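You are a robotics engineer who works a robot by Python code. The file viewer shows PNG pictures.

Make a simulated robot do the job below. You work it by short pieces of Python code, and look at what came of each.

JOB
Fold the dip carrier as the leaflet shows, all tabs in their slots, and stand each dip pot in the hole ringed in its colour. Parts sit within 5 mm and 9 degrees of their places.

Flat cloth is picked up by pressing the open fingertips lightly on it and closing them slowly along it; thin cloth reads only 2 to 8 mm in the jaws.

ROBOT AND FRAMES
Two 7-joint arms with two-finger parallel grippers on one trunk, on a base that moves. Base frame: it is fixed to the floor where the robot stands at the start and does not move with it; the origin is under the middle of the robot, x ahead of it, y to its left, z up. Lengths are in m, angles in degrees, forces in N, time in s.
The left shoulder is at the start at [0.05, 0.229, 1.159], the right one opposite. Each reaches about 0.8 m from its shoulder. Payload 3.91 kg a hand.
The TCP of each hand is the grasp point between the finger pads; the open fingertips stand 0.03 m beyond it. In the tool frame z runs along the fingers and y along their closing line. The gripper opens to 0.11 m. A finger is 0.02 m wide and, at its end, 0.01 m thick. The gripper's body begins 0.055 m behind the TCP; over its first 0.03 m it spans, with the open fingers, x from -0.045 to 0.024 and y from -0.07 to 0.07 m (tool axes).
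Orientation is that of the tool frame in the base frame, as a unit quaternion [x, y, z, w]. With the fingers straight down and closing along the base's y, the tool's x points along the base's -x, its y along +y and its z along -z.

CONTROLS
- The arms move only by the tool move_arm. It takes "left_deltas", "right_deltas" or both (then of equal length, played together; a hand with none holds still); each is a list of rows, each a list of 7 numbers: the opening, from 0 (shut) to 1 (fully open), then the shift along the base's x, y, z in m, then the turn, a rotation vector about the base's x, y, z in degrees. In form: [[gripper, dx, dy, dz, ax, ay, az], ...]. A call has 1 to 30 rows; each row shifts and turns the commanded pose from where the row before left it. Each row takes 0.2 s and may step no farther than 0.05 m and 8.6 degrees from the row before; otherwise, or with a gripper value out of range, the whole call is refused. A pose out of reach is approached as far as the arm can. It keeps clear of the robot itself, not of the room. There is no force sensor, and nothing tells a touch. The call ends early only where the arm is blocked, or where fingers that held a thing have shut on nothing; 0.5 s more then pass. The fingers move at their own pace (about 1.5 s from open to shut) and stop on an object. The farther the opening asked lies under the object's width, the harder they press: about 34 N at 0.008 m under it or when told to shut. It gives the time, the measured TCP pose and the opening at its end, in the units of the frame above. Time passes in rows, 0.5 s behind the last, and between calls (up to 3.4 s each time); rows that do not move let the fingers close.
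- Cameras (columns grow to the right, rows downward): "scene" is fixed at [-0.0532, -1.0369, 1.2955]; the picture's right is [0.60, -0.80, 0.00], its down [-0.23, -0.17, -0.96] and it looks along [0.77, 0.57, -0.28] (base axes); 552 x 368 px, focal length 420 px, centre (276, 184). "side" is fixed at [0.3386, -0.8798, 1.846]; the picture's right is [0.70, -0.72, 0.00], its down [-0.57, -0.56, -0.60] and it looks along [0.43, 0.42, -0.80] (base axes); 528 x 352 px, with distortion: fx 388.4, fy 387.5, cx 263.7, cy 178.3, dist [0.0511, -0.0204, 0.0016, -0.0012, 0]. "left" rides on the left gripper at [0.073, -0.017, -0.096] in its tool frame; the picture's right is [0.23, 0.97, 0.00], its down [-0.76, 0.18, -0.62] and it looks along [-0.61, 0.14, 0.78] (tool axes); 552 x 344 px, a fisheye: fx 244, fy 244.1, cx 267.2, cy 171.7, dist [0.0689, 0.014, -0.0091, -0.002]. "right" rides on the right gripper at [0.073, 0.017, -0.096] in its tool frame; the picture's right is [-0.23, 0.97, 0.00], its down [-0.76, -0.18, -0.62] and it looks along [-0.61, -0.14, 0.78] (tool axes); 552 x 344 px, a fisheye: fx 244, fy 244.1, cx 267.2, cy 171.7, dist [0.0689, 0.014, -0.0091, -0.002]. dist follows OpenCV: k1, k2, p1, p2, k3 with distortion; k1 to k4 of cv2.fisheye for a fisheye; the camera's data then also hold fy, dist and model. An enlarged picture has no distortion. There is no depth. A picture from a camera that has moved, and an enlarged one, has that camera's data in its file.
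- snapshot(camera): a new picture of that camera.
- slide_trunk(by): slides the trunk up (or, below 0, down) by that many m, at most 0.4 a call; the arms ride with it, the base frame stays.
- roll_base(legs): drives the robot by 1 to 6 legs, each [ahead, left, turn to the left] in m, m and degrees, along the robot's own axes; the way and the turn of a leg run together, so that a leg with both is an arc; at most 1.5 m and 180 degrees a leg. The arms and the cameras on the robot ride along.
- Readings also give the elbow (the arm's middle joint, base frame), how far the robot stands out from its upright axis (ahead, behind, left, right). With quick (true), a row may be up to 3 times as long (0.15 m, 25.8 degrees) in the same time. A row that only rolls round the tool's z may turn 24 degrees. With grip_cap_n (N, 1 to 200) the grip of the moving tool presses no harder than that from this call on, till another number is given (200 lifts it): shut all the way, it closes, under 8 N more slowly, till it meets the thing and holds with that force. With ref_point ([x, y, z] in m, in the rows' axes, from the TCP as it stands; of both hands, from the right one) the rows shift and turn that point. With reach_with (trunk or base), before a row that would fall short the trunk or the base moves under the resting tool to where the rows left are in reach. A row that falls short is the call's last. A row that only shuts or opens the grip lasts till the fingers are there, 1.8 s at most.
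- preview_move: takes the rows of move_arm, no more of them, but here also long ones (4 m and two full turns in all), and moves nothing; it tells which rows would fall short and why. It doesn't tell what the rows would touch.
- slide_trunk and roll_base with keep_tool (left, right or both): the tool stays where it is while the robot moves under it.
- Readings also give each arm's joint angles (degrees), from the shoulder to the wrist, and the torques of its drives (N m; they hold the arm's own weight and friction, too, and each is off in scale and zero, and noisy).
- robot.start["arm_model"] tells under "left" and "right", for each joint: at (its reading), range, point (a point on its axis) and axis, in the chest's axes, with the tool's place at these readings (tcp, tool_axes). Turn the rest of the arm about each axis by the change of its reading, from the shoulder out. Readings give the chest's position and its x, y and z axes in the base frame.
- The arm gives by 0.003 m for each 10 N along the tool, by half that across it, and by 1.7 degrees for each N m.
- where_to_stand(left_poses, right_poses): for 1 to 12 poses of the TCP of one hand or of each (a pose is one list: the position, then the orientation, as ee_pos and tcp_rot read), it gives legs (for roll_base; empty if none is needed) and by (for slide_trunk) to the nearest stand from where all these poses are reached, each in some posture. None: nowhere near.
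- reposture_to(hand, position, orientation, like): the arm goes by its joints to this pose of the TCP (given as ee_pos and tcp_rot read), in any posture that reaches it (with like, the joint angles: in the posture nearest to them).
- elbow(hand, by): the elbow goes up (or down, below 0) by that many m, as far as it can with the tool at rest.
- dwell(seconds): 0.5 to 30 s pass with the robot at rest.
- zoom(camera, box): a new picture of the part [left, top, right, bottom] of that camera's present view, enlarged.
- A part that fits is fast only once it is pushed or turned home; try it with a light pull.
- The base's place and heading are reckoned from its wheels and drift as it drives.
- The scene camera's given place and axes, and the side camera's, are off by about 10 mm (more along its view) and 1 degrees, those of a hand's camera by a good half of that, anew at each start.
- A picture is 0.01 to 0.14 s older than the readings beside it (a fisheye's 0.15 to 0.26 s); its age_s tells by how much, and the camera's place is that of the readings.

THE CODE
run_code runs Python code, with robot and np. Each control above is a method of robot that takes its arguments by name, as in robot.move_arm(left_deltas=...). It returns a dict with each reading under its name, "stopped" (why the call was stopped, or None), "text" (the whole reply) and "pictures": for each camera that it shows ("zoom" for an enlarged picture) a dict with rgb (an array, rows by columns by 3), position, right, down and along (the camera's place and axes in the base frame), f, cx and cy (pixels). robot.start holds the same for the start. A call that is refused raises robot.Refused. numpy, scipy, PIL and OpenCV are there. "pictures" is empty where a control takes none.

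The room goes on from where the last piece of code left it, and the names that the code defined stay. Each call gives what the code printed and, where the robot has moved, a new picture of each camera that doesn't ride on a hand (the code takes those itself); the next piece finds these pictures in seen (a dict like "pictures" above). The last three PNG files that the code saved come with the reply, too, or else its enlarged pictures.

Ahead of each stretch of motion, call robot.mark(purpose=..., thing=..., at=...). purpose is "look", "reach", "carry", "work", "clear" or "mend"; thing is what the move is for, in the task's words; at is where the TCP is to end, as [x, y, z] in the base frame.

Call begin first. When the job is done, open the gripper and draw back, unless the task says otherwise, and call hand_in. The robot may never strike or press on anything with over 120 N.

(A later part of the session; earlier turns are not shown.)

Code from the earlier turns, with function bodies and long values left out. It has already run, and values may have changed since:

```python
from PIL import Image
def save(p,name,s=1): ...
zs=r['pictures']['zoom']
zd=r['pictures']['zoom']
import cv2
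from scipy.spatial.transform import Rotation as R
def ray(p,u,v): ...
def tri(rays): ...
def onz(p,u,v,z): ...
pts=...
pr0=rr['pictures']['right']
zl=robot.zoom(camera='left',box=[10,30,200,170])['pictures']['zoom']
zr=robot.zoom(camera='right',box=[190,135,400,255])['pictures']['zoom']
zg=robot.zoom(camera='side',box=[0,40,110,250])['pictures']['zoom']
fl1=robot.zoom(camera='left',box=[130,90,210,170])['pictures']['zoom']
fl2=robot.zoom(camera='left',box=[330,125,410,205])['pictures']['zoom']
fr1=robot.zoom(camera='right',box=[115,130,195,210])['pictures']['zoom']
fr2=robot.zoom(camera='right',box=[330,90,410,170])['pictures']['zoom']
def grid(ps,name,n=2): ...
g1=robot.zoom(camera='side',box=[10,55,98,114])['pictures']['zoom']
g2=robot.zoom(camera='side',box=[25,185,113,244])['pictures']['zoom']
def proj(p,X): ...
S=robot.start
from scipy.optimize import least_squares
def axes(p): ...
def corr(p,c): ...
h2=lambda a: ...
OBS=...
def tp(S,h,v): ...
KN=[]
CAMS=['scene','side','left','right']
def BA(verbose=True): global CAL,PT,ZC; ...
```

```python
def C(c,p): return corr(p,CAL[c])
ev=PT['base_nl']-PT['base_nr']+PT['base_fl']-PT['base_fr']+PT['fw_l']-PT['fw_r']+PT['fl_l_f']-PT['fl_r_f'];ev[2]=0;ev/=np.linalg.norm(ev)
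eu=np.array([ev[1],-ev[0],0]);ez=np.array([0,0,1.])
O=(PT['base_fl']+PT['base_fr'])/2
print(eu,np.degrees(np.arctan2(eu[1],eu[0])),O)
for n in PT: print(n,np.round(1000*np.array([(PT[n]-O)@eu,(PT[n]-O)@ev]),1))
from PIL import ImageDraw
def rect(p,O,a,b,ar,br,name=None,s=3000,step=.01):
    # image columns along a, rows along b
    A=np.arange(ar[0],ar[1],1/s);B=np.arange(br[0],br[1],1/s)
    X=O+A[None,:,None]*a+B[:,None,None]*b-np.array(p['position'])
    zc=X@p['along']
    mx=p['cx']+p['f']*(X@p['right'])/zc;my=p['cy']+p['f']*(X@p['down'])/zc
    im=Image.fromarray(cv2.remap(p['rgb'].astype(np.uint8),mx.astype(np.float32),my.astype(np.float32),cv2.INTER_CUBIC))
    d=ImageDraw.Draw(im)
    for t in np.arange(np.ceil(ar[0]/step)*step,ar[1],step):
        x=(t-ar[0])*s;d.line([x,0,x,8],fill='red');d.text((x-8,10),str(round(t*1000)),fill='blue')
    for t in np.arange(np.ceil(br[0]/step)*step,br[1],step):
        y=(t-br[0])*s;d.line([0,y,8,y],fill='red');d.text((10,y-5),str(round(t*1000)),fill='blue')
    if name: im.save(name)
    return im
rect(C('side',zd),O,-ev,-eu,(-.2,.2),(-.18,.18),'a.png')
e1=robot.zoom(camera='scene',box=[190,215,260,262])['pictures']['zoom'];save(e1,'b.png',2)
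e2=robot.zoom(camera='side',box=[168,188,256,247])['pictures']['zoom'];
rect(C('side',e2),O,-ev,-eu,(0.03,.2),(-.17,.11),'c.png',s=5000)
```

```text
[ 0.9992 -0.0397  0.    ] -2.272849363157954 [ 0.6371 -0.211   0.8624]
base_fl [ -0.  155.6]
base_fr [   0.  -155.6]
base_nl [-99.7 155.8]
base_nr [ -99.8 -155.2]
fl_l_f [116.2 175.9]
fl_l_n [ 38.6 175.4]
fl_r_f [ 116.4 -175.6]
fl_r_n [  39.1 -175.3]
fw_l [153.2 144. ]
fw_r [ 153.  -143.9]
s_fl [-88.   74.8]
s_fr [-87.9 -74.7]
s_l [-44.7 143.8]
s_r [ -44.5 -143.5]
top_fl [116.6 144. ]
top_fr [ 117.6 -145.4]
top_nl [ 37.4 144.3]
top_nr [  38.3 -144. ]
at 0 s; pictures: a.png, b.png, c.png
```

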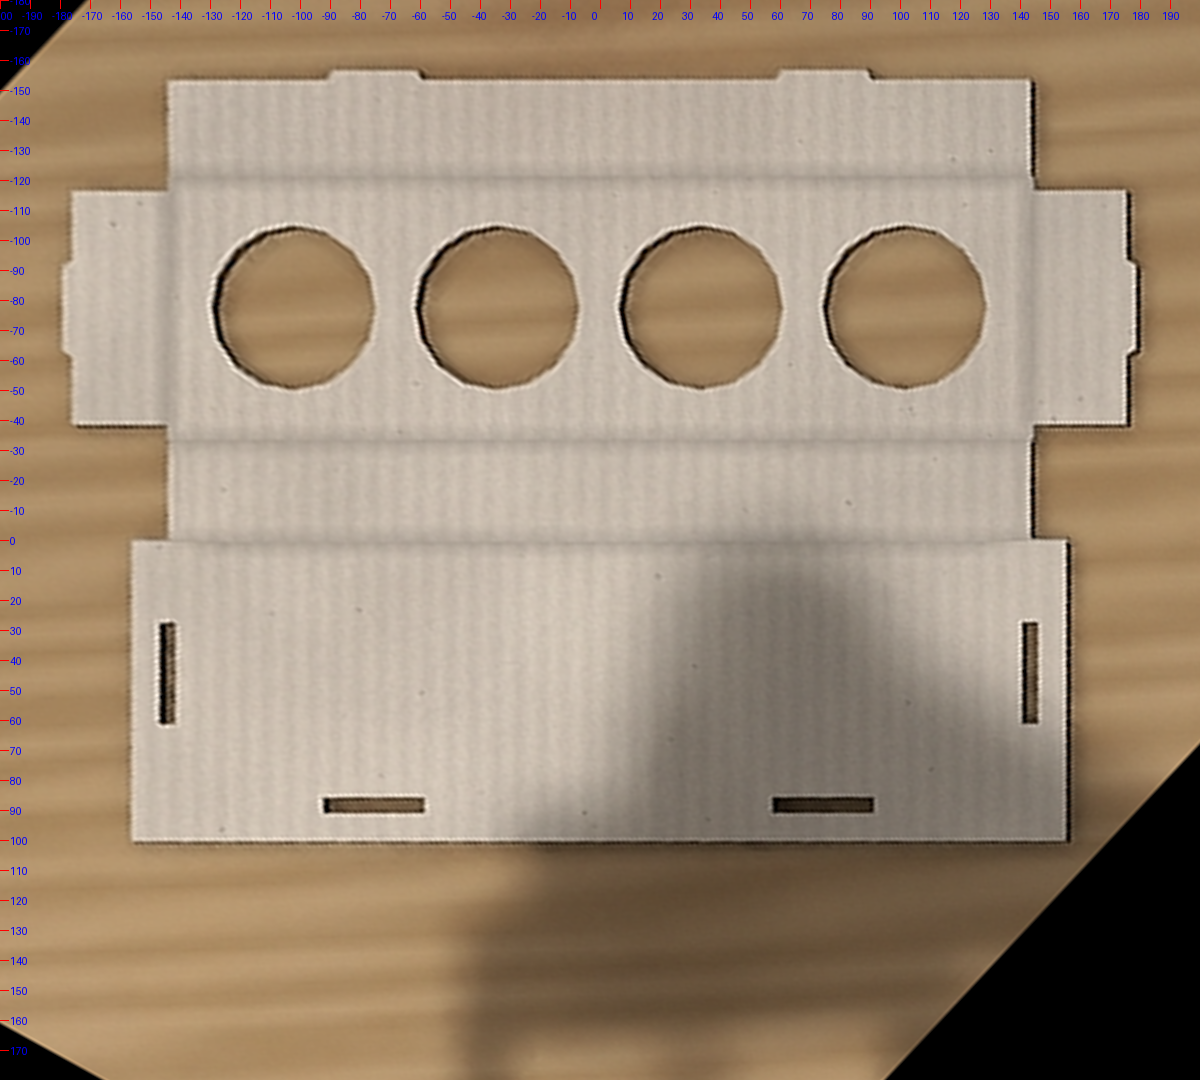

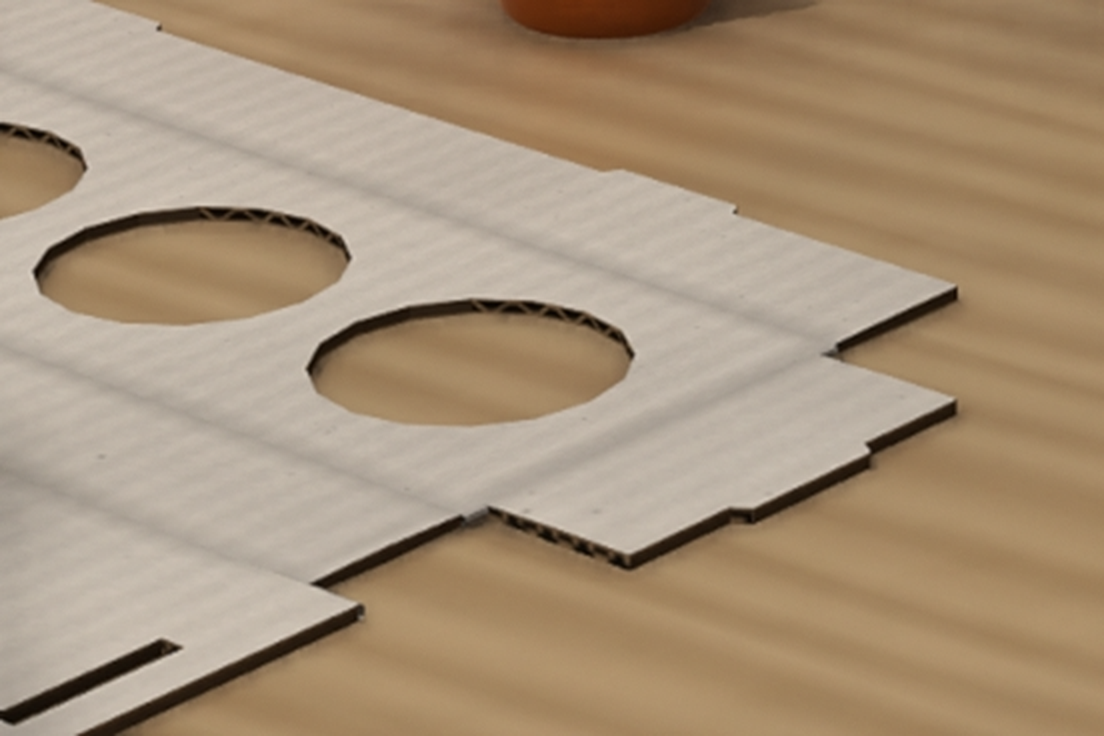

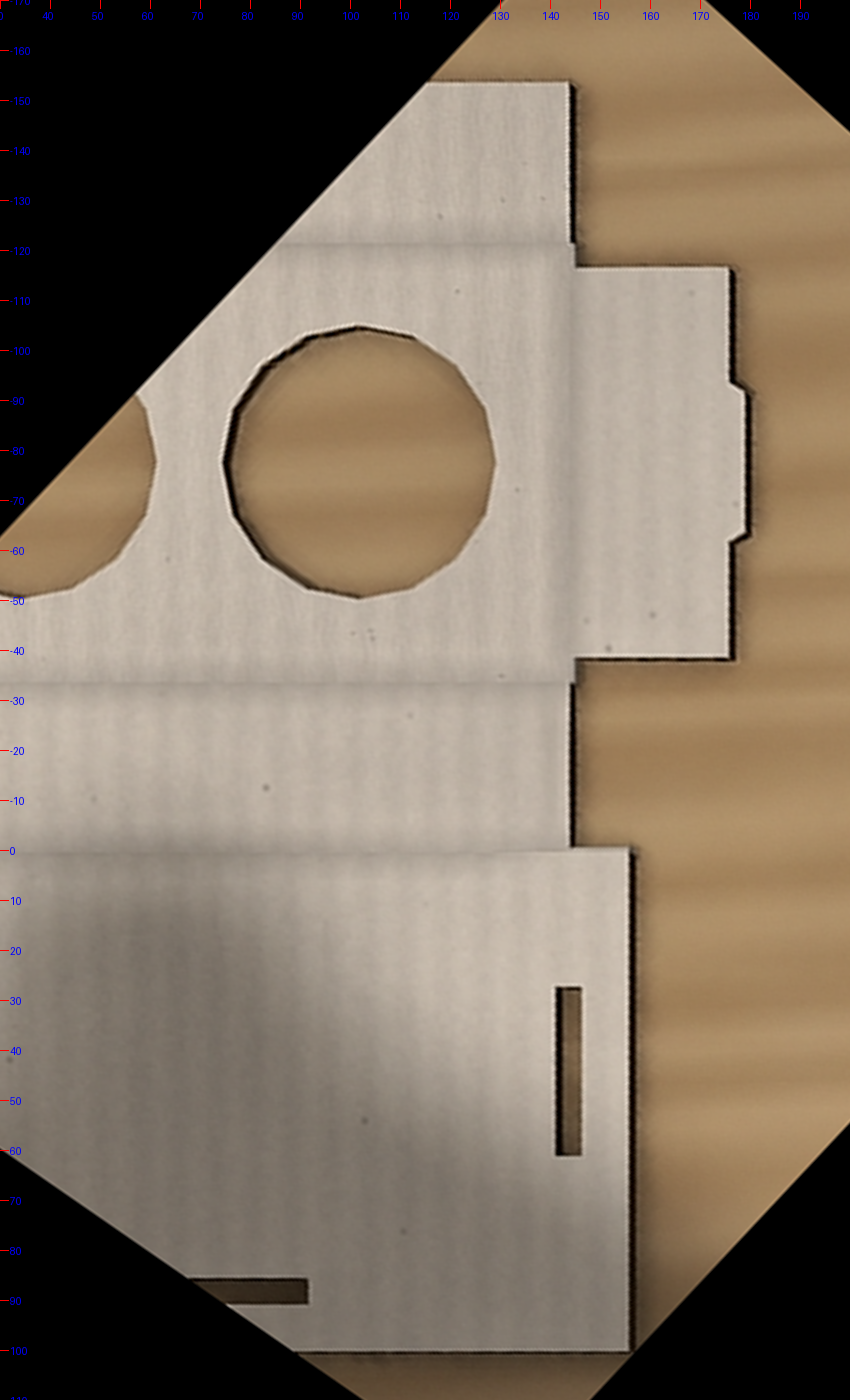

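```python
ZT=ZC-.003
p1=robot.zoom(camera='scene',box=[150,160,290,235])['pictures']['zoom'];save(p1,'a.png',2)
p2=robot.zoom(camera='side',box=[162,90,292,176])['pictures']['zoom'];save(p2,'b.png',2)
cr=C('right',pr0)
for n,uv,z in (('edge',(300,287),ZT),('edge',(600,228),ZT),('edge',(900,182),ZT),('corner',(135,330),ZT),('side table',(60,200),ZT),('side table',(10,90),ZT),('leg R foot',(335,105),0),('leg L foot',(790,66),0),('leg2',(188,166),0)):
    print(n,onz(cr,uv[0]/2,uv[1]/2,z))
print('wall',onz(C('side',zg),400,106,ZT))
save(robot.zoom(camera='right',box=[20,0,230,200])['pictures']['zoom'],'c.png',2)
```

```text
edge [ 0.4411 -0.421   0.8594]
edge [ 0.448  -0.1746  0.8594]
edge [0.4479 0.0724 0.8594]
corner [ 0.4363 -0.6323  0.8594]
side table [ 0.2903 -0.6198  0.8594]
side table [ 0.1824 -0.6119  0.8594]
leg R foot [ 0.3836 -0.6989  0.    ]
leg L foot [0.5143 0.3957 0.    ]
leg2 [ 0.3864 -1.1848  0.    ]
wall [ 1.0379 -0.0329  0.8594]
at 0 s; pictures: a.png, b.png, c.png
```

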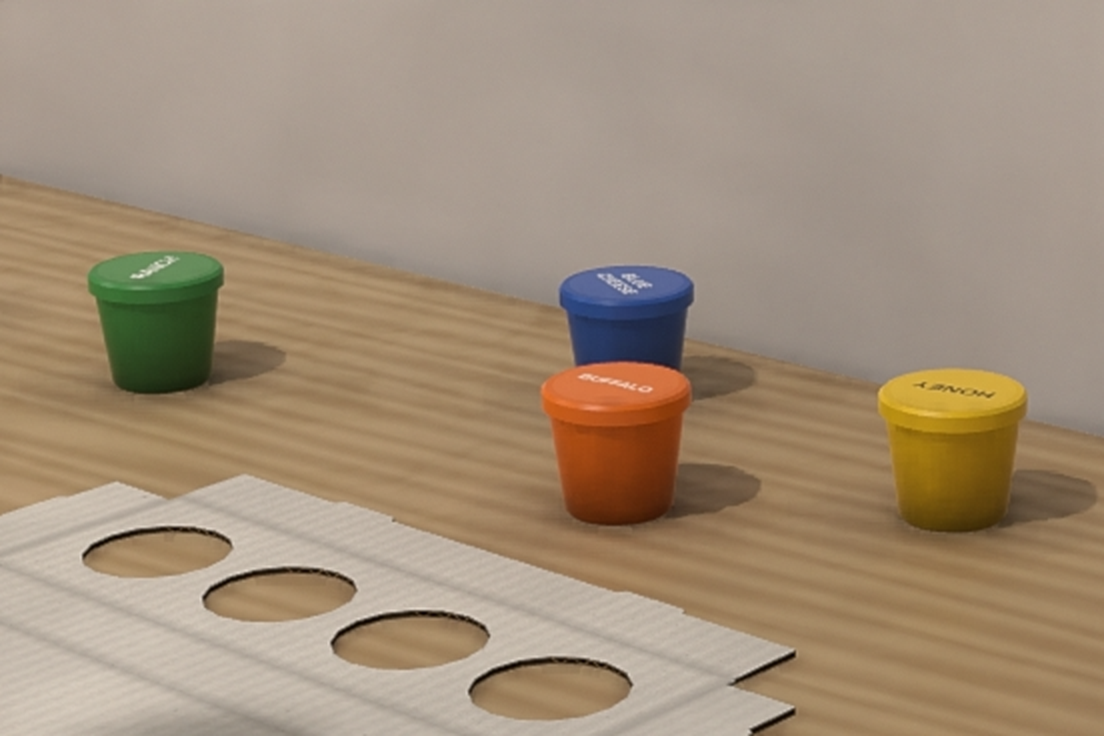

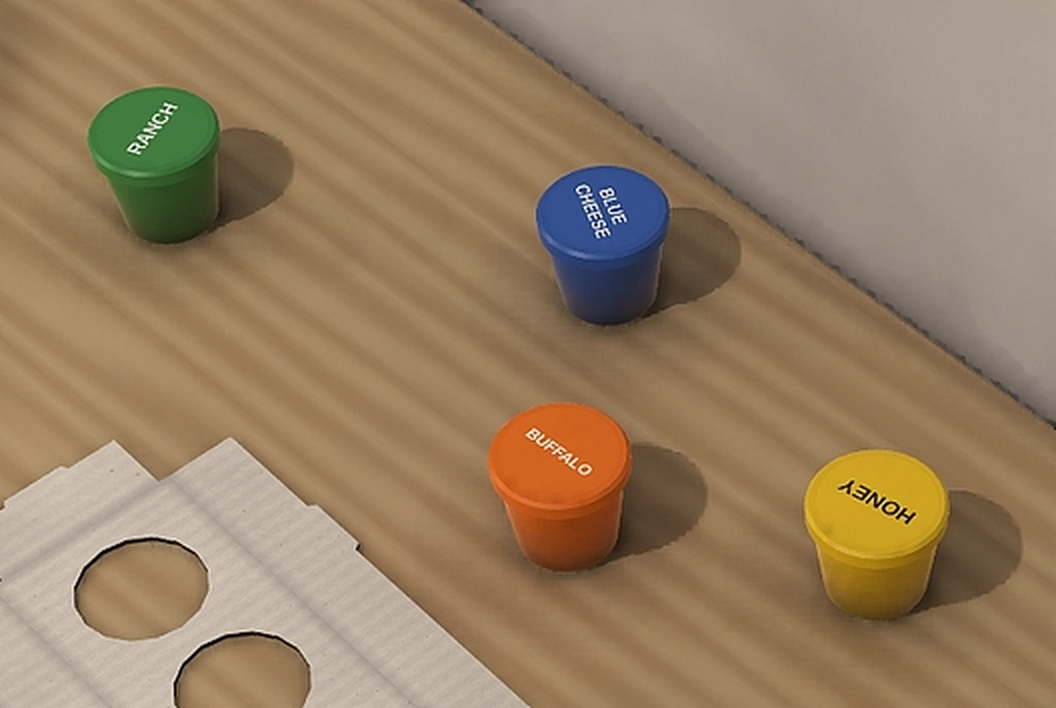

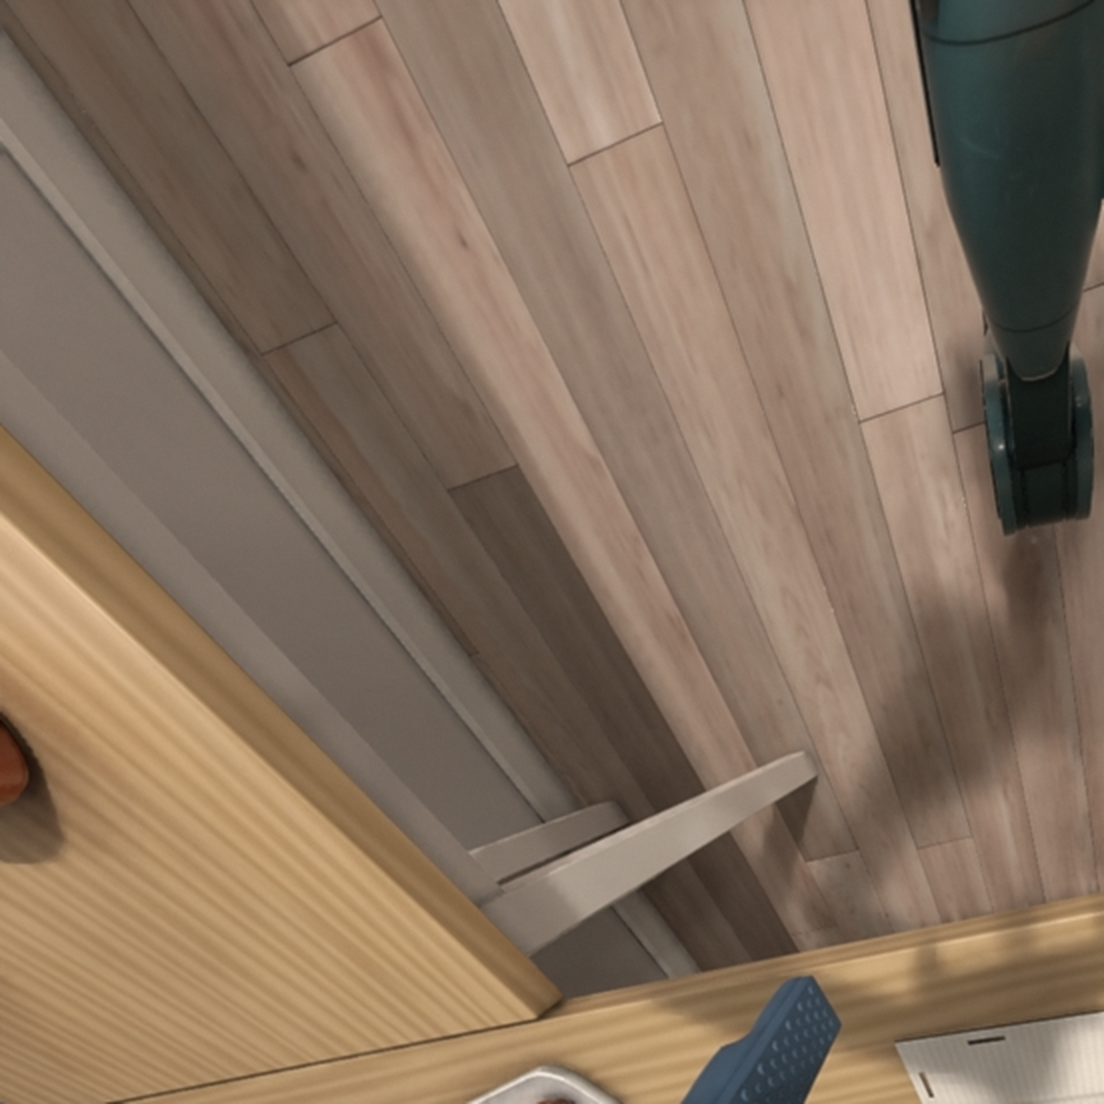

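```python
POT={}
for n,a,b,w in (('green',(156,270),(153,130),135),('blue',(627,285),(603,211),135),('orange',(616,386),(560,452),150),('yellow',(953,393),(877,502),148)):
    x,e=tri([ray(C('scene',p1),*h2(a)),ray(C('side',p2),*h2(b))]);POT[n]=x
    cs=C('scene',p1);r1=ray(cs,*h2((a[0]-w/2,a[1])))[1];r2=ray(cs,*h2((a[0]+w/2,a[1])))[1]
    print(n,x,np.round(e,4),'h',x[2]-ZT,'dia',np.linalg.norm(r1-r2)*np.linalg.norm(x-cs['position']),(x-O)@eu,(x-O)@ev)
AM=S['arm_model']
def fk(h,q):
    m=AM[h];T=np.eye(3);t=np.zeros(3);ps=[]
    for i in range(7):
        p=np.array(m['point'][i]);a=np.array(m['axis'][i]);a=a/np.linalg.norm(a)
        ps.append(T@p+t)
        Ri=R.from_rotvec(a*np.radians(q[i]-m['at'][i])).as_matrix()
        t=T@(p-Ri@p)+t;T=T@Ri
    return T@np.array(m['tcp'])+t,T@np.array(m['tool_axes']).T,ps
def ik(h,P,Rm,chest,q0):
    rg=np.array(AM[h]['range'],float)
    def f(q):
        p,M,_=fk(h,q)
        return np.r_[(p+chest-P)*1000,np.degrees(R.from_matrix(M@Rm.as_matrix().T).as_rotvec())*3,(q-q0)*.01]
    s=least_squares(f,np.clip(q0,rg[:,0]+2,rg[:,1]-2),bounds=(rg[:,0]+1,rg[:,1]-1))
    return s.x,np.linalg.norm(s.fun[:6]),fk(h,s.x)[2][3]+chest
def W(u,v,z): return O+eu*u/1000+ev*v/1000+ez*(z/1000-.003)   # z above the table, mm
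def ori(yaw=0,lean_left=0,lean_back=0):
    # hand leans (its wrist goes) to the left / back toward the robot
    a=np.degrees(np.arctan2(eu[1],eu[0]))
    return R.from_rotvec(-ev*np.radians(lean_back))*R.from_rotvec(-eu*np.radians(lean_left))*R.from_euler('z',a+yaw,degrees=True)*R.from_quat([0,1,0,0])
print(ori(90).apply([1,0,0]),ori(0,20,20).apply([0,0,1]))
tests=[('left','hold',W(35,68,33),ori(-90,20)),('right','fw',W(111,-34,30),ori(90)),('right','end',W(77,-137,30),ori(0)),('right','hold',W(35,-68,33),ori(90,-20)),('left','end',W(77,137,30),ori(0)),
('left','holdbase',W(-95,70,25),ori(0,0,35)),('right','holdbase',W(-95,-70,25),ori(0,0,35)),('right','press',W(-44,0,50),ori(90)),('right','press0',W(-70,0,65),ori(0)),('left','press',W(-44,0,50),ori(-90)),
('left','green',POT['green']+[0,0,.015],ori(-90)),('left','blue',POT['blue']+[0,0,.015],ori(-60)),('right','yellow',POT['yellow']+[0,0,.015],ori(60))]
for ch in ([.24,-.19,1.16],[.30,-.19,1.16]):
    print(ch)
    for h,n,P,Rm in tests:
        q,e,el=ik(h,P,Rm,np.array(ch),np.array(S[h+'_joint angles']));print(h,n,np.round(q),round(e,1),el)
print(robot.where_to_stand(left_poses=[list(t[2])+list(t[3].as_quat()) for t in tests if t[0]=='left'],right_poses=[list(t[2])+list(t[3].as_quat()) for t in tests if t[0]=='right'])['text'])
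save(robot.zoom(camera='right',box=[130,0,430,60])['pictures']['zoom'],'a.png',2)
```

```text
green [0.8641 0.053  0.9086] [0.0001 0.0001] h 0.04921832781240554 dia 0.05587487377222969 0.21627080438434823 0.272779825601019
blue [ 0.9671 -0.1232  0.9087] [0.0003 0.0003] h 0.04932417458222371 dia 0.05656799178956627 0.32618725462616194 0.10081209981321172
orange [ 0.862  -0.2109  0.9082] [0.0003 0.0003] h 0.04887956496027612 dia 0.056934183011792205 0.22469192434086102 0.008988444558419312
yellow [ 0.9318 -0.3195  0.9084] [0.0004 0.0004] h 0.04900198692995694 dia 0.056273127838005435 0.2987830559723631 -0.09673710069999863
[-0.0397 -0.9992  0.    ] [ 0.3076 -0.3545 -0.883 ]
[0.24, -0.19, 1.16]
left hold [ 119.   13. -146.  113.  -95.   15. -171.] 38.7 [0.5636 0.0964 1.2955]
right fw [ 114.    7. -139.   99.  -90.   41. -171.] 61.3 [ 0.5788 -0.4452  1.2714]
right end [  69.   38.  -77.   98. -106.   92. -120.] 0.0 [ 0.5316 -0.5938  1.0726]
right hold [ 119.   22. -146.  117.  -98.   20. -171.] 35.4 [ 0.5528 -0.5252  1.2874]
left end [  90.   29. -105.   92.  -90.   75. -119.] 0.0 [0.5705 0.1724 1.1564]
left holdbase [  77.   20. -111.  138. -147.  100.  -61.] 0.0 [0.5789 0.1273 1.0877]
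right holdbase [  60.   30.  -99.  142. -158.  109.  -73.] 0.0 [ 0.5309 -0.5554  1.0189]
right press [ 100.   17. -111.  113.  -90.   70. -171.] 6.6 [ 0.5893 -0.4897  1.2041]
right press0 [  70.   19.  -79.  117. -106.  102.  -83.] 0.0 [ 0.5713 -0.5036  1.0589]
left press [  99.    9. -110.  109.  -90.   70. -171.] 12.8 [0.5958 0.0713 1.2041]
left green [ 114.   27. -146.   94. -117.   35. -171.] 122.0 [0.5534 0.1723 1.2568]
left blue [  96.    3. -123.   51.  -90.   53. -171.] 111.9 [0.5998 0.0407 1.1828]
right yellow [  98.   13. -120.   60.  -90.   58. -171.] 92.1 [ 0.5951 -0.4694  1.1905]
[0.3, -0.19, 1.16]
left hold [ 122.   13. -146.  121.  -93.   15. -171.] 20.3 [0.6174 0.0969 1.3072]
right fw [ 112.   12. -133.  107.  -90.   48. -171.] 41.6 [ 0.6384 -0.4689  1.2643]
right end [  66.   43.  -76.  112. -107.   94. -112.] 0.0 [ 0.5701 -0.6174  1.0665]
right hold [ 121.   24. -146.  125.  -98.   21. -171.] 17.6 [ 0.6053 -0.5358  1.2931]
left end [  90.   34. -105.  107.  -94.   75. -109.] 0.0 [0.6184 0.1953 1.1566]
left holdbase [  76.   10. -116.  143. -146.  110.  -47.] 3.9 [0.6468 0.0745 1.0755]
right holdbase [  75.   11. -118.  143. -144.  114.  -42.] 19.9 [ 0.645  -0.4599  1.0713]
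right press [  73.   20.  -87.  123. -105.   96. -166.] 0.0 [ 0.6355 -0.5057  1.0733]
right press0 [  67.   18.  -81.  127. -107.  104.  -72.] 0.0 [ 0.6288 -0.4943  1.0453]
left press [  92.   10. -104.  117.  -94.   77. -166.] 0.0 [0.6583 0.0763 1.1676]
left green [ 117.   30. -146.  104. -114.   41. -171.] 107.3 [0.5998 0.1866 1.271 ]
left blue [  97.    8. -117.   61.  -90.   61. -171.] 85.4 [0.6583 0.0639 1.1887]
right yellow [  98.   18. -115.   70.  -90.   65. -171.] 67.6 [ 0.6489 -0.4972  1.1931]
legs: None
by: None
at 0 s; pictures: scene, side, a.png
```

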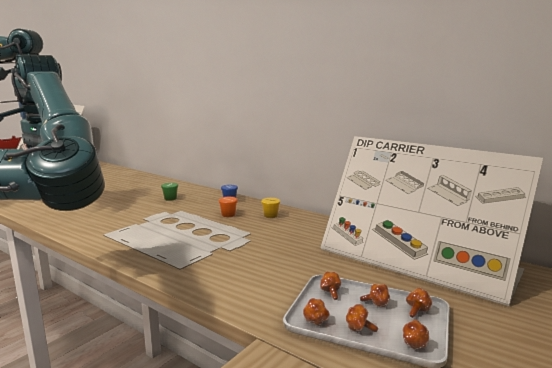

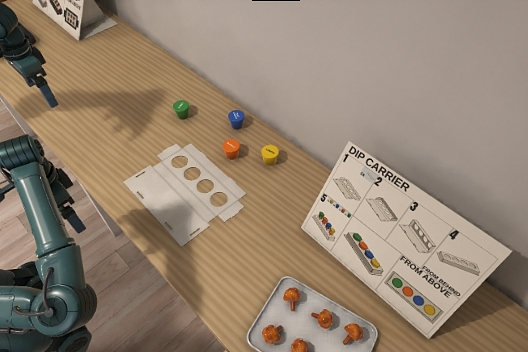

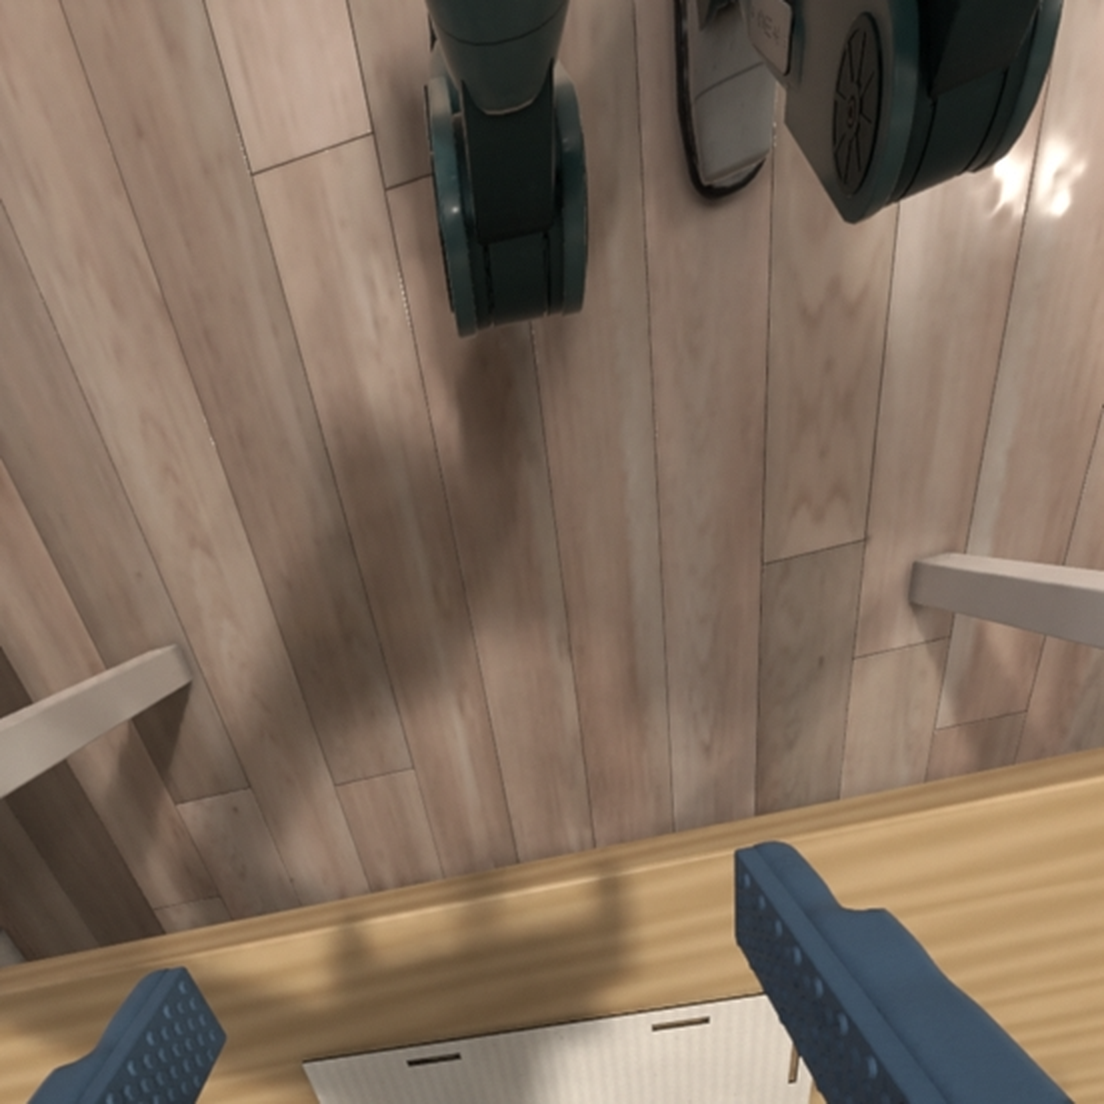

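```python
robot.mark(purpose='reach',thing='dip carrier',at=[0.73,-0.04,1.16])
r=robot.roll_base(legs=[[0.225,-0.17,0]]);print(r['text']);S1=r
pl1=robot.snapshot(camera='left')['pictures']['left'];pr1=robot.snapshot(camera='right')['pictures']['right']
save(pl1,'a.png',2);save(pr1,'b.png',2)
```

```text
time: 2.4
left_ee_pos: [0.7295, -0.0411, 1.1617]
left_tcp_rot: [-0.002, 1.0, 0.0, 0.002]
left_grip_width: 0.1097
left_joint angles: [114.8, 26.1, -92.8, 76.8, -70.0, 102.8, -127.5]
left_joint torques: [13.29, -0.2, 7.09, -1.91, -0.02, -0.02, 0.27]
left_elbow: [0.54, 0.1786, 1.2784]
right_ee_pos: [0.5847, -0.379, 1.0953]
right_tcp_rot: [-0.002, 1.0, 0.0, 0.0]
right_grip_width: 0.11
right_joint angles: [85.5, 51.7, -58.5, 121.4, -77.1, 115.2, -108.2]
right_joint torques: [10.35, -0.79, 4.96, -0.54, -0.11, 0.02, -0.1]
right_elbow: [0.4839, -0.631, 1.1532]
trunk travel left (down, up): [-0.379, 0.124]
robot x, y, heading: [0.229, -0.1706, 0.3]
stands out: [0.551, 0.295, 0.411, 0.531]
chest position: [0.2272, -0.1698, 1.1584]
chest axes: [[1.0, 0.0038, -0.0003], [-0.0038, 1.0, 0.0001], [0.0003, -0.0001, 1.0]]
at 2 s; pictures: scene, side, a.png, b.png
```

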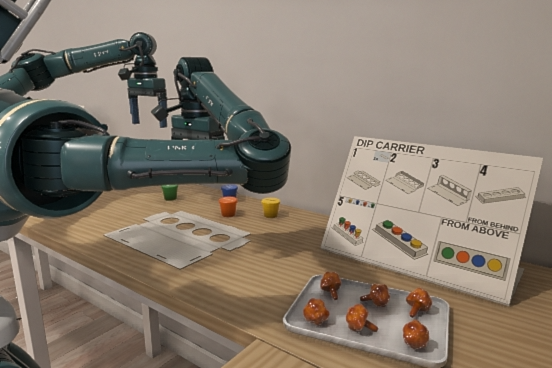

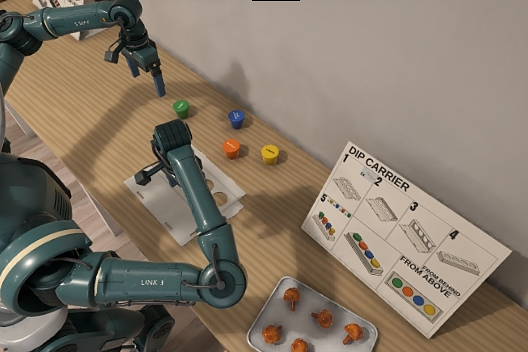

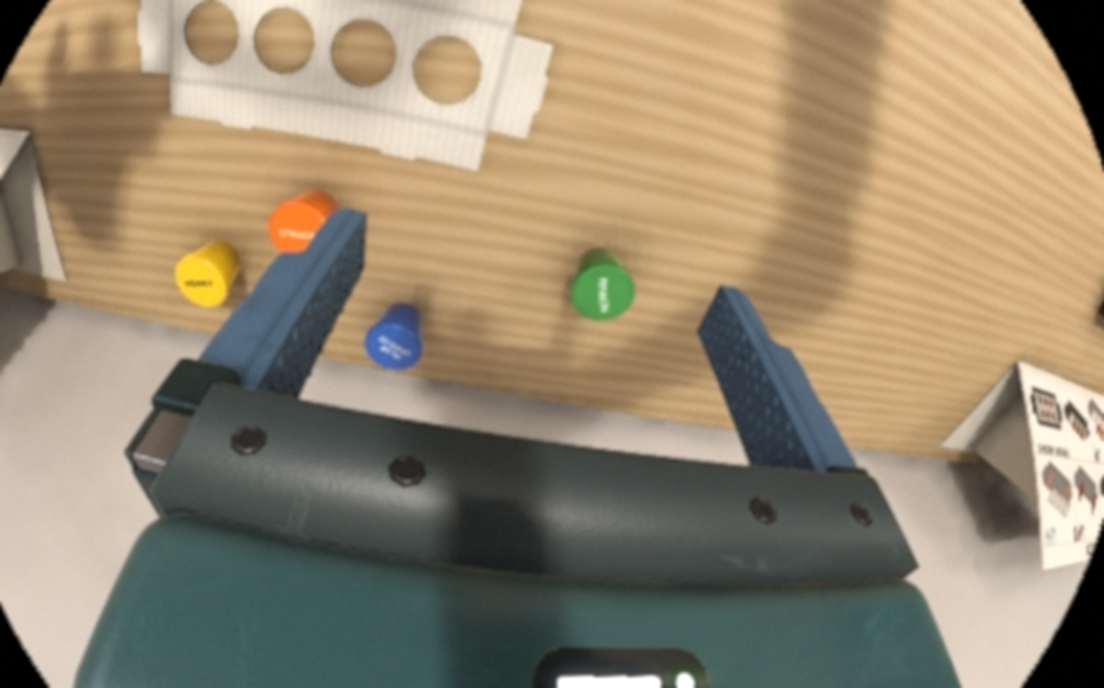

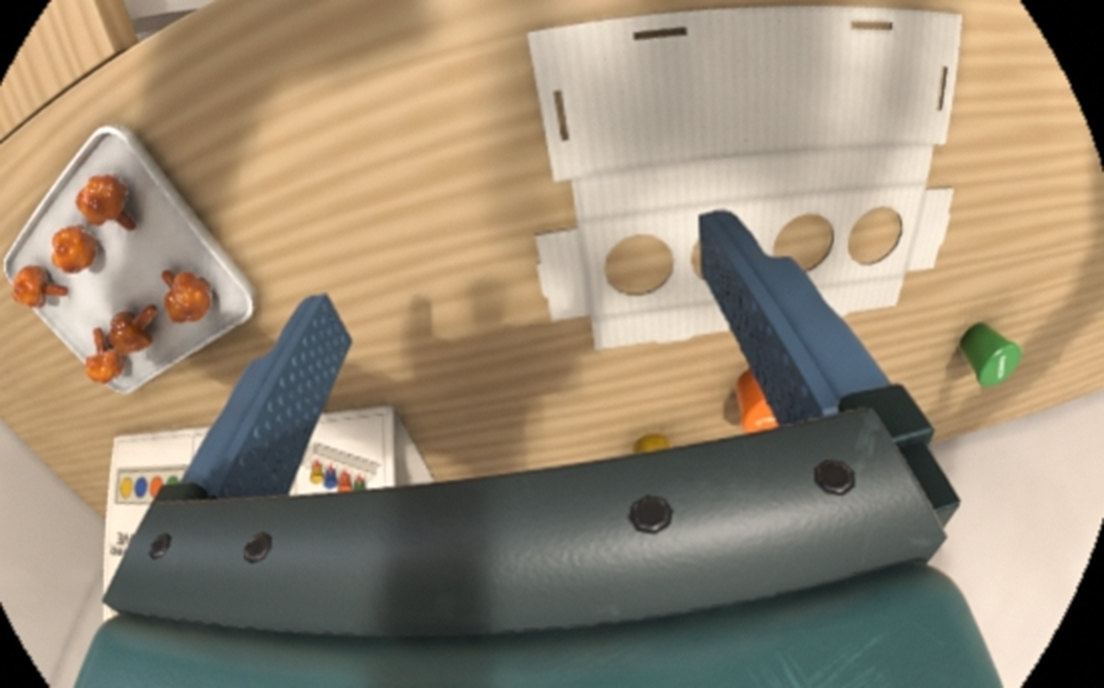

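```python
zl1=robot.zoom(camera='left',box=[60,0,290,100])['pictures']['zoom']
zr1=robot.zoom(camera='right',box=[255,0,490,185])['pictures']['zoom']
g3=robot.zoom(camera='side',box=[115,50,203,109])['pictures']['zoom']
save(zl1,'a.png',2);save(zr1,'b.png',2);save(g3,'c.png',2)
for c,p in (('left',zl1),('right',zr1)):
    print(c,{n:tuple(np.round(proj(C(c,p),PT[n])*2+.5).astype(int).tolist()) for n in PT})
print([proj(C('side',g3),tp(S1,'left',[x,-.063,.03]))*2+.5 for x in (.01,-.01)])
```

```text
left {'base_fl': (1041, 409), 'base_fr': (80, 55), 'base_nl': (1136, -10), 'base_nr': (-105, -595), 'fl_l_f': (1012, 739), 'fl_l_n': (1060, 546), 'fl_r_f': (151, 487), 'fl_r_n': (63, 209), 'fw_l': (929, 798), 'fw_r': (268, 615), 's_fl': (862, -70), 's_fr': (291, -329), 's_l': (1045, 230), 's_r': (60, -171), 'top_fl': (945, 721), 'top_fr': (238, 516), 'top_nl': (987, 517), 'top_nr': (169, 242)}
right {'base_fl': (861, 537), 'base_fr': (77, 679), 'base_nl': (1022, 184), 'base_nr': (37, 402), 'fl_l_f': (787, 792), 'fl_l_n': (867, 628), 'fl_r_f': (73, 899), 'fl_r_n': (48, 768), 'fw_l': (689, 865), 'fw_r': (138, 943), 's_fl': (725, 293), 's_fr': (267, 393), 's_l': (887, 406), 's_r': (91, 564), 'top_fl': (716, 803), 'top_fr': (129, 893), 'top_nl': (787, 639), 'top_nr': (114, 755)}
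[array([543.8069, 572.3879]), array([614.0166, 530.2112])]
at 2 s; pictures: a.png, b.png, c.png
```

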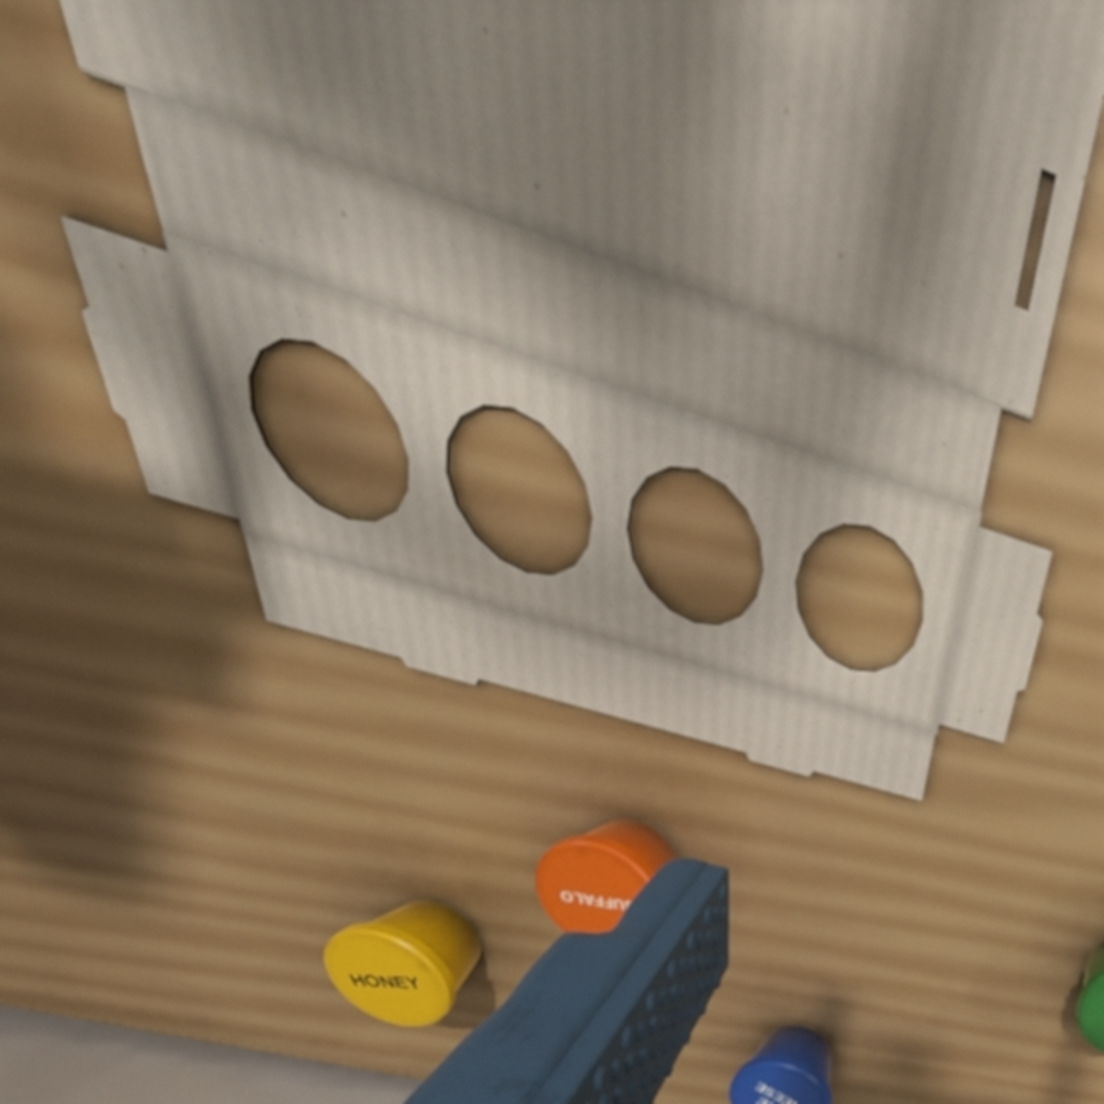

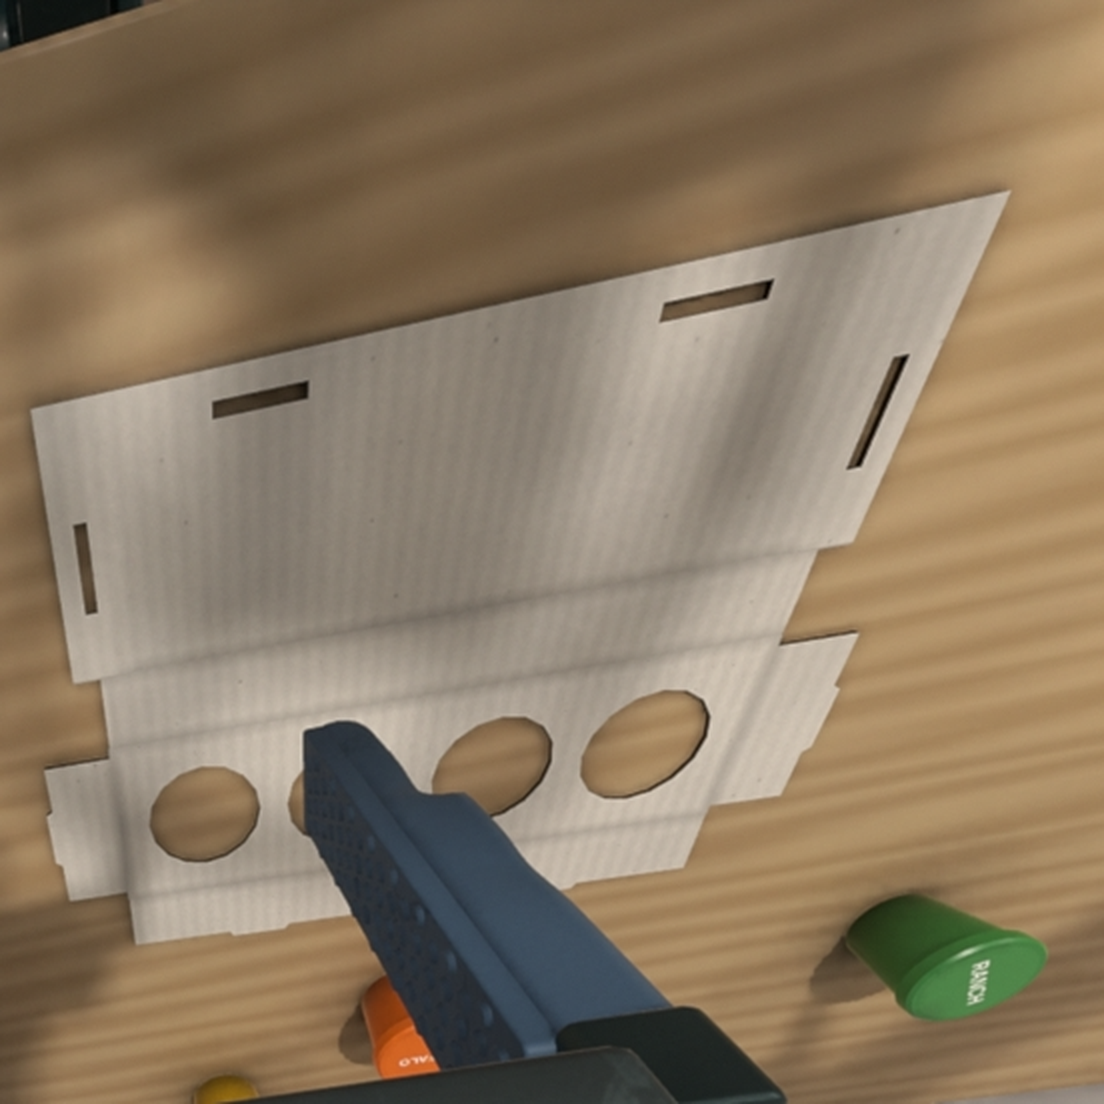

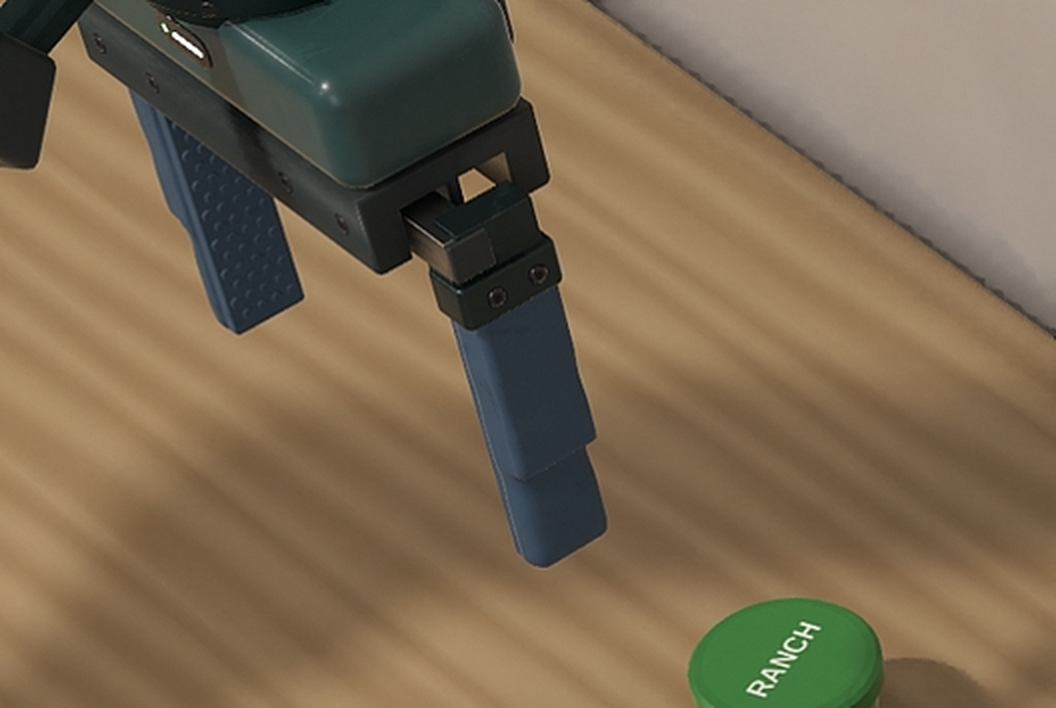

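```python
for k,a in {'base_fl':(1032,418),'base_fr':(79,69),'fl_l_f':(1005,742),'fl_l_n':(1053,552),'fl_r_f':(148,492),'fl_r_n':(61,215),'fw_l':(922,800),'fw_r':(265,620),'s_l':(1035,240),'top_fl':(939,724),'top_nl':(980,526)}.items(): OBS.append(('left',zl1,k,h2(a),.8))
for k,a in {'base_fl':(853,542),'base_fr':(73,683),'base_nl':(1011,190),'base_nr':(31,409),'fl_l_f':(780,795),'fl_l_n':(859,632),'fl_r_f':(70,900),'fl_r_n':(44,770),'fw_l':(684,867),'fw_r':(135,944),'s_fl':(716,301),'s_fr':(261,400),'s_l':(878,411),'s_r':(86,568),'top_fl':(710,805),'top_nl':(780,645)}.items(): OBS.append(('right',zr1,k,h2(a),.8))
for x,uv in zip((.01,-.01),((237,336),(305,298))): KN.append(('side',g3,tp(S1,'left',[x,.055,.03]),h2(uv),2.5))
for x,uv in zip((.01,-.01),((537,573),(610,530))): KN.append(('side',g3,tp(S1,'left',[x,-.063,.03]),h2(uv),4))
for p in (zl,fl1,fl2): p['stand']='L0'
for p in (zr,fr1,fr2): p['stand']='R0'
g1['old']=g2['old']=True
zl1['stand']='L1';zr1['stand']='R1'
ZPRIOR=[]
def BA(verbose=True):
    global CAL,PT,ZC,O,eu,ev,ZT,STN
    names=sorted({o[2] for o in OBS});st=sorted({o[1]['stand'] for o in OBS if 'stand' in o[1]});n0=28+6*len(st)
    def unpack(x):
        return {c:x[6*i:6*i+6] for i,c in enumerate(CAMS)},x[24],x[25:28],{s:x[28+6*i:34+6*i] for i,s in enumerate(st)},{n:x[n0+3*i:n0+3+3*i] for i,n in enumerate(names)}
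    def res(x):
        cal,z,od,sn,P=unpack(x);r=[];cache={};Ro=R.from_rotvec([0,0,od[2]]);to=np.r_[od[:2],0]
        def cp(c,p):
            if id(p) not in cache:
                q=corr(p,cal[c]+sn.get(p.get('stand'),0))
                if p.get('stand') in('L0','R0'):
                    q['position']=Ro.apply(q['position'])+to
                    for k in('right','down','along'): q[k]=Ro.apply(np.array(q[k]))
                cache[id(p)]=q
            return cache[id(p)]
        for c,p,n,uv,s in OBS: r+=list((proj(cp(c,p),P[n])-uv)/s)
        for c,p,X,uv,s in KN: r+=list((proj(corr(p,cal[c]),Ro.apply(X)+to if p.get('old') else X)-uv)/s)
        for n in names:
            if not n.startswith('_'): r.append((P[n][2]-z)/.0002)
        for c in CAMS:
            k=1 if c in('scene','side') else .55
            r+=list(cal[c]/(k*np.array([.01,.01,.02,.0175,.0175,.0175])))
        for s in st: r+=list(sn[s]/np.array([.0005]*3+[.002]*3))
        r+=list(od/np.array([.005,.005,.005]))
        for zz,s in ZPRIOR: r.append((z-zz)/s)
        return np.array(r)
    x0=np.r_[np.concatenate([CAL[c] for c in CAMS]),ZC,np.zeros(n0-25),np.concatenate([PT.get(n,[.65,-.2,.86]) for n in names])]
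    s=least_squares(res,x0,x_scale=.01)
    CAL,ZC,od,STN,PT=unpack(s.x)
    sd=np.sqrt(np.diag(np.linalg.inv(s.jac.T@s.jac)))
    print('cost',s.cost,len(s.fun),'z',ZC,sd[24],'pt sd',sd[n0:n0+3],'odo',od)
    for c in CAMS: print(c,CAL[c][:3],np.degrees(CAL[c][3:]))
    for i,o in enumerate(OBS+KN):
        e=s.fun[2*i:2*i+2]
        if np.abs(e).max()>2: print('big',o[0],o[2],e)
    ev=PT['base_nl']-PT['base_nr']+PT['base_fl']-PT['base_fr']+PT['fw_l']-PT['fw_r']+PT['fl_l_f']-PT['fl_r_f'];ev[2]=0;ev/=np.linalg.norm(ev)
    eu=np.array([ev[1],-ev[0],0]);O=(PT['base_fl']+PT['base_fr'])/2;ZT=ZC-.003
    print(O,np.degrees(np.arctan2(eu[1],eu[0])))
    print({n:np.round(1000*np.array([(PT[n]-O)@eu,(PT[n]-O)@ev]),1).tolist() for n in PT})
BA()
# motion helpers
CMD={h:dict(p=np.array(S1[h+'_ee_pos']),R=R.from_quat(S1[h+'_tcp_rot']),g=1.0) for h in('left','right')}
LAST=S1
def U(X): d=np.array(X)-O; return np.array([d@eu,d@ev,d[2]+.003])*1000
def path(h,wps,start=None):
    # wps: (p,R,g,n) -> list of poses
    c=start or (CMD[h]['p'],CMD[h]['R'],CMD[h]['g']);out=[]
    for p,Rm,g,n in wps:
        p=c[0] if p is None else np.array(p);Rm=c[1] if Rm is None else Rm;g=c[2] if g is None else g
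        rv=(Rm*c[1].inv()).as_rotvec()
        n=max(n,int(np.ceil(np.linalg.norm(p-c[0])/.048)),int(np.ceil(np.degrees(np.linalg.norm(rv))/8.4)),1)
        for i in range(1,n+1): out.append((c[0]+(p-c[0])*i/n,R.from_rotvec(rv*i/n)*c[1],g))
        c=out[-1]
    return out
def rows(h,poses,n):
    c=(CMD[h]['p'],CMD[h]['R']);out=[]
    poses=poses+[poses[-1]]*(n-len(poses))
    for p,Rm,g in poses:
        out.append([float(g)]+[float(a) for a in p-c[0]]+[float(a) for a in np.degrees((Rm*c[1].inv()).as_rotvec())]);c=(p,Rm)
    return out
def report(r):
    for h in('left','right'):
        p=np.array(r[h+'_ee_pos']);Rm=R.from_quat(r[h+'_tcp_rot'])
        print(h,'tcp uvz',np.round(U(p),1),'err mm',np.round(U(p)-U(CMD[h]['p']),1),'rot err',np.round(np.degrees((Rm*CMD[h]['R'].inv()).as_rotvec()),1),'w',r[h+'_grip_width'],'\n   q',r[h+'_joint angles'],'tq',r[h+'_joint torques'],'el',r[h+'_elbow'])
    print('t',r['time'],'stopped',r['stopped'])
def go(left=None,right=None,preview=False,**kw):
    global LAST
    n=max(len(left or []),len(right or []));a={}
    if left: a['left_deltas']=rows('left',left,n)
    if right: a['right_deltas']=rows('right',right,n)
    if preview: print(n,robot.preview_move(**a)['text']);return
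    r=robot.move_arm(**a,**kw);LAST=r
    for h,ps in(('left',left),('right',right)):
        if ps: CMD[h]=dict(p=ps[-1][0],R=ps[-1][1],g=ps[-1][2])
    report(r)
    if r['stopped']: print(r['text'])
    return r
def tipto(X,Rm,t): return np.array(X)-Rm.apply(np.array(t,float)/1000)
RL=ori(0,0,35);RR=ori(-90)
PL=tipto(W(60,68,3),RL,[10,0,30]);print(U(PL))
Lp=path('left',[(PL+ez*.025,RL,1,10)]);Rp=path('right',[(W(116,-102,55),RR,88/110,12)])
go(Lp,Rp,preview=True)
for h,ps in(('left',Lp),('right',Rp)): print(ik(h,ps[-1][0],ps[-1][1],np.array(S1['chest position']),np.array(S1[h+'_joint angles'])))
```

```text
cost 19.044593985231632 275 z 0.8620731015909442 0.0014140122171822133 pt sd [0.0008 0.0008 0.0014] odo [ 0.0019 -0.002  -0.0009]
scene [ 0.0047 -0.0088  0.0182] [ 0.5508  1.1544 -0.0558]
side [ 0.0018 -0.0038 -0.0091] [-0.1828 -0.3431 -0.3434]
left [-0.0037  0.0001 -0.002 ] [-0.0896  0.0445  0.1285]
right [0.0056 0.0006 0.0063] [ 0.1363  0.5333 -0.1746]
[ 0.6389 -0.2132  0.8621] -2.261463774170136
{'base_fl': [0.0, 155.5], 'base_fr': [-0.0, -155.5], 'base_nl': [-99.9, 155.7], 'base_nr': [-99.9, -155.3], 'fl_l_f': [115.7, 175.4], 'fl_l_n': [38.4, 175.3], 'fl_r_f': [115.8, -175.4], 'fl_r_n': [38.4, -175.3], 'fw_l': [152.5, 143.6], 'fw_r': [152.6, -143.8], 's_fl': [-88.0, 74.7], 's_fr': [-88.0, -74.7], 's_l': [-44.9, 143.5], 's_r': [-44.8, -143.5], 'top_fl': [116.1, 143.8], 'top_fr': [117.2, -145.2], 'top_nl': [37.8, 144.3], 'top_nr': [38.0, -144.0]}
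[50.9842 68.     33.3103]
12 every row is in reach
(array([  87.5448,   20.535 , -103.6224,  111.3954, -133.2399,   79.5389,  -82.931 ]), np.float64(0.005278685777281126), array([0.5739, 0.1498, 1.141 ]))
(array([  70.5569,   29.3969,  -70.2973,   83.0779, -108.0713,   97.3488,  -38.1528]), np.float64(0.003058718526734562), array([ 0.5429, -0.5345,  1.0718]))
at 2 s; pictures: scene, side
```

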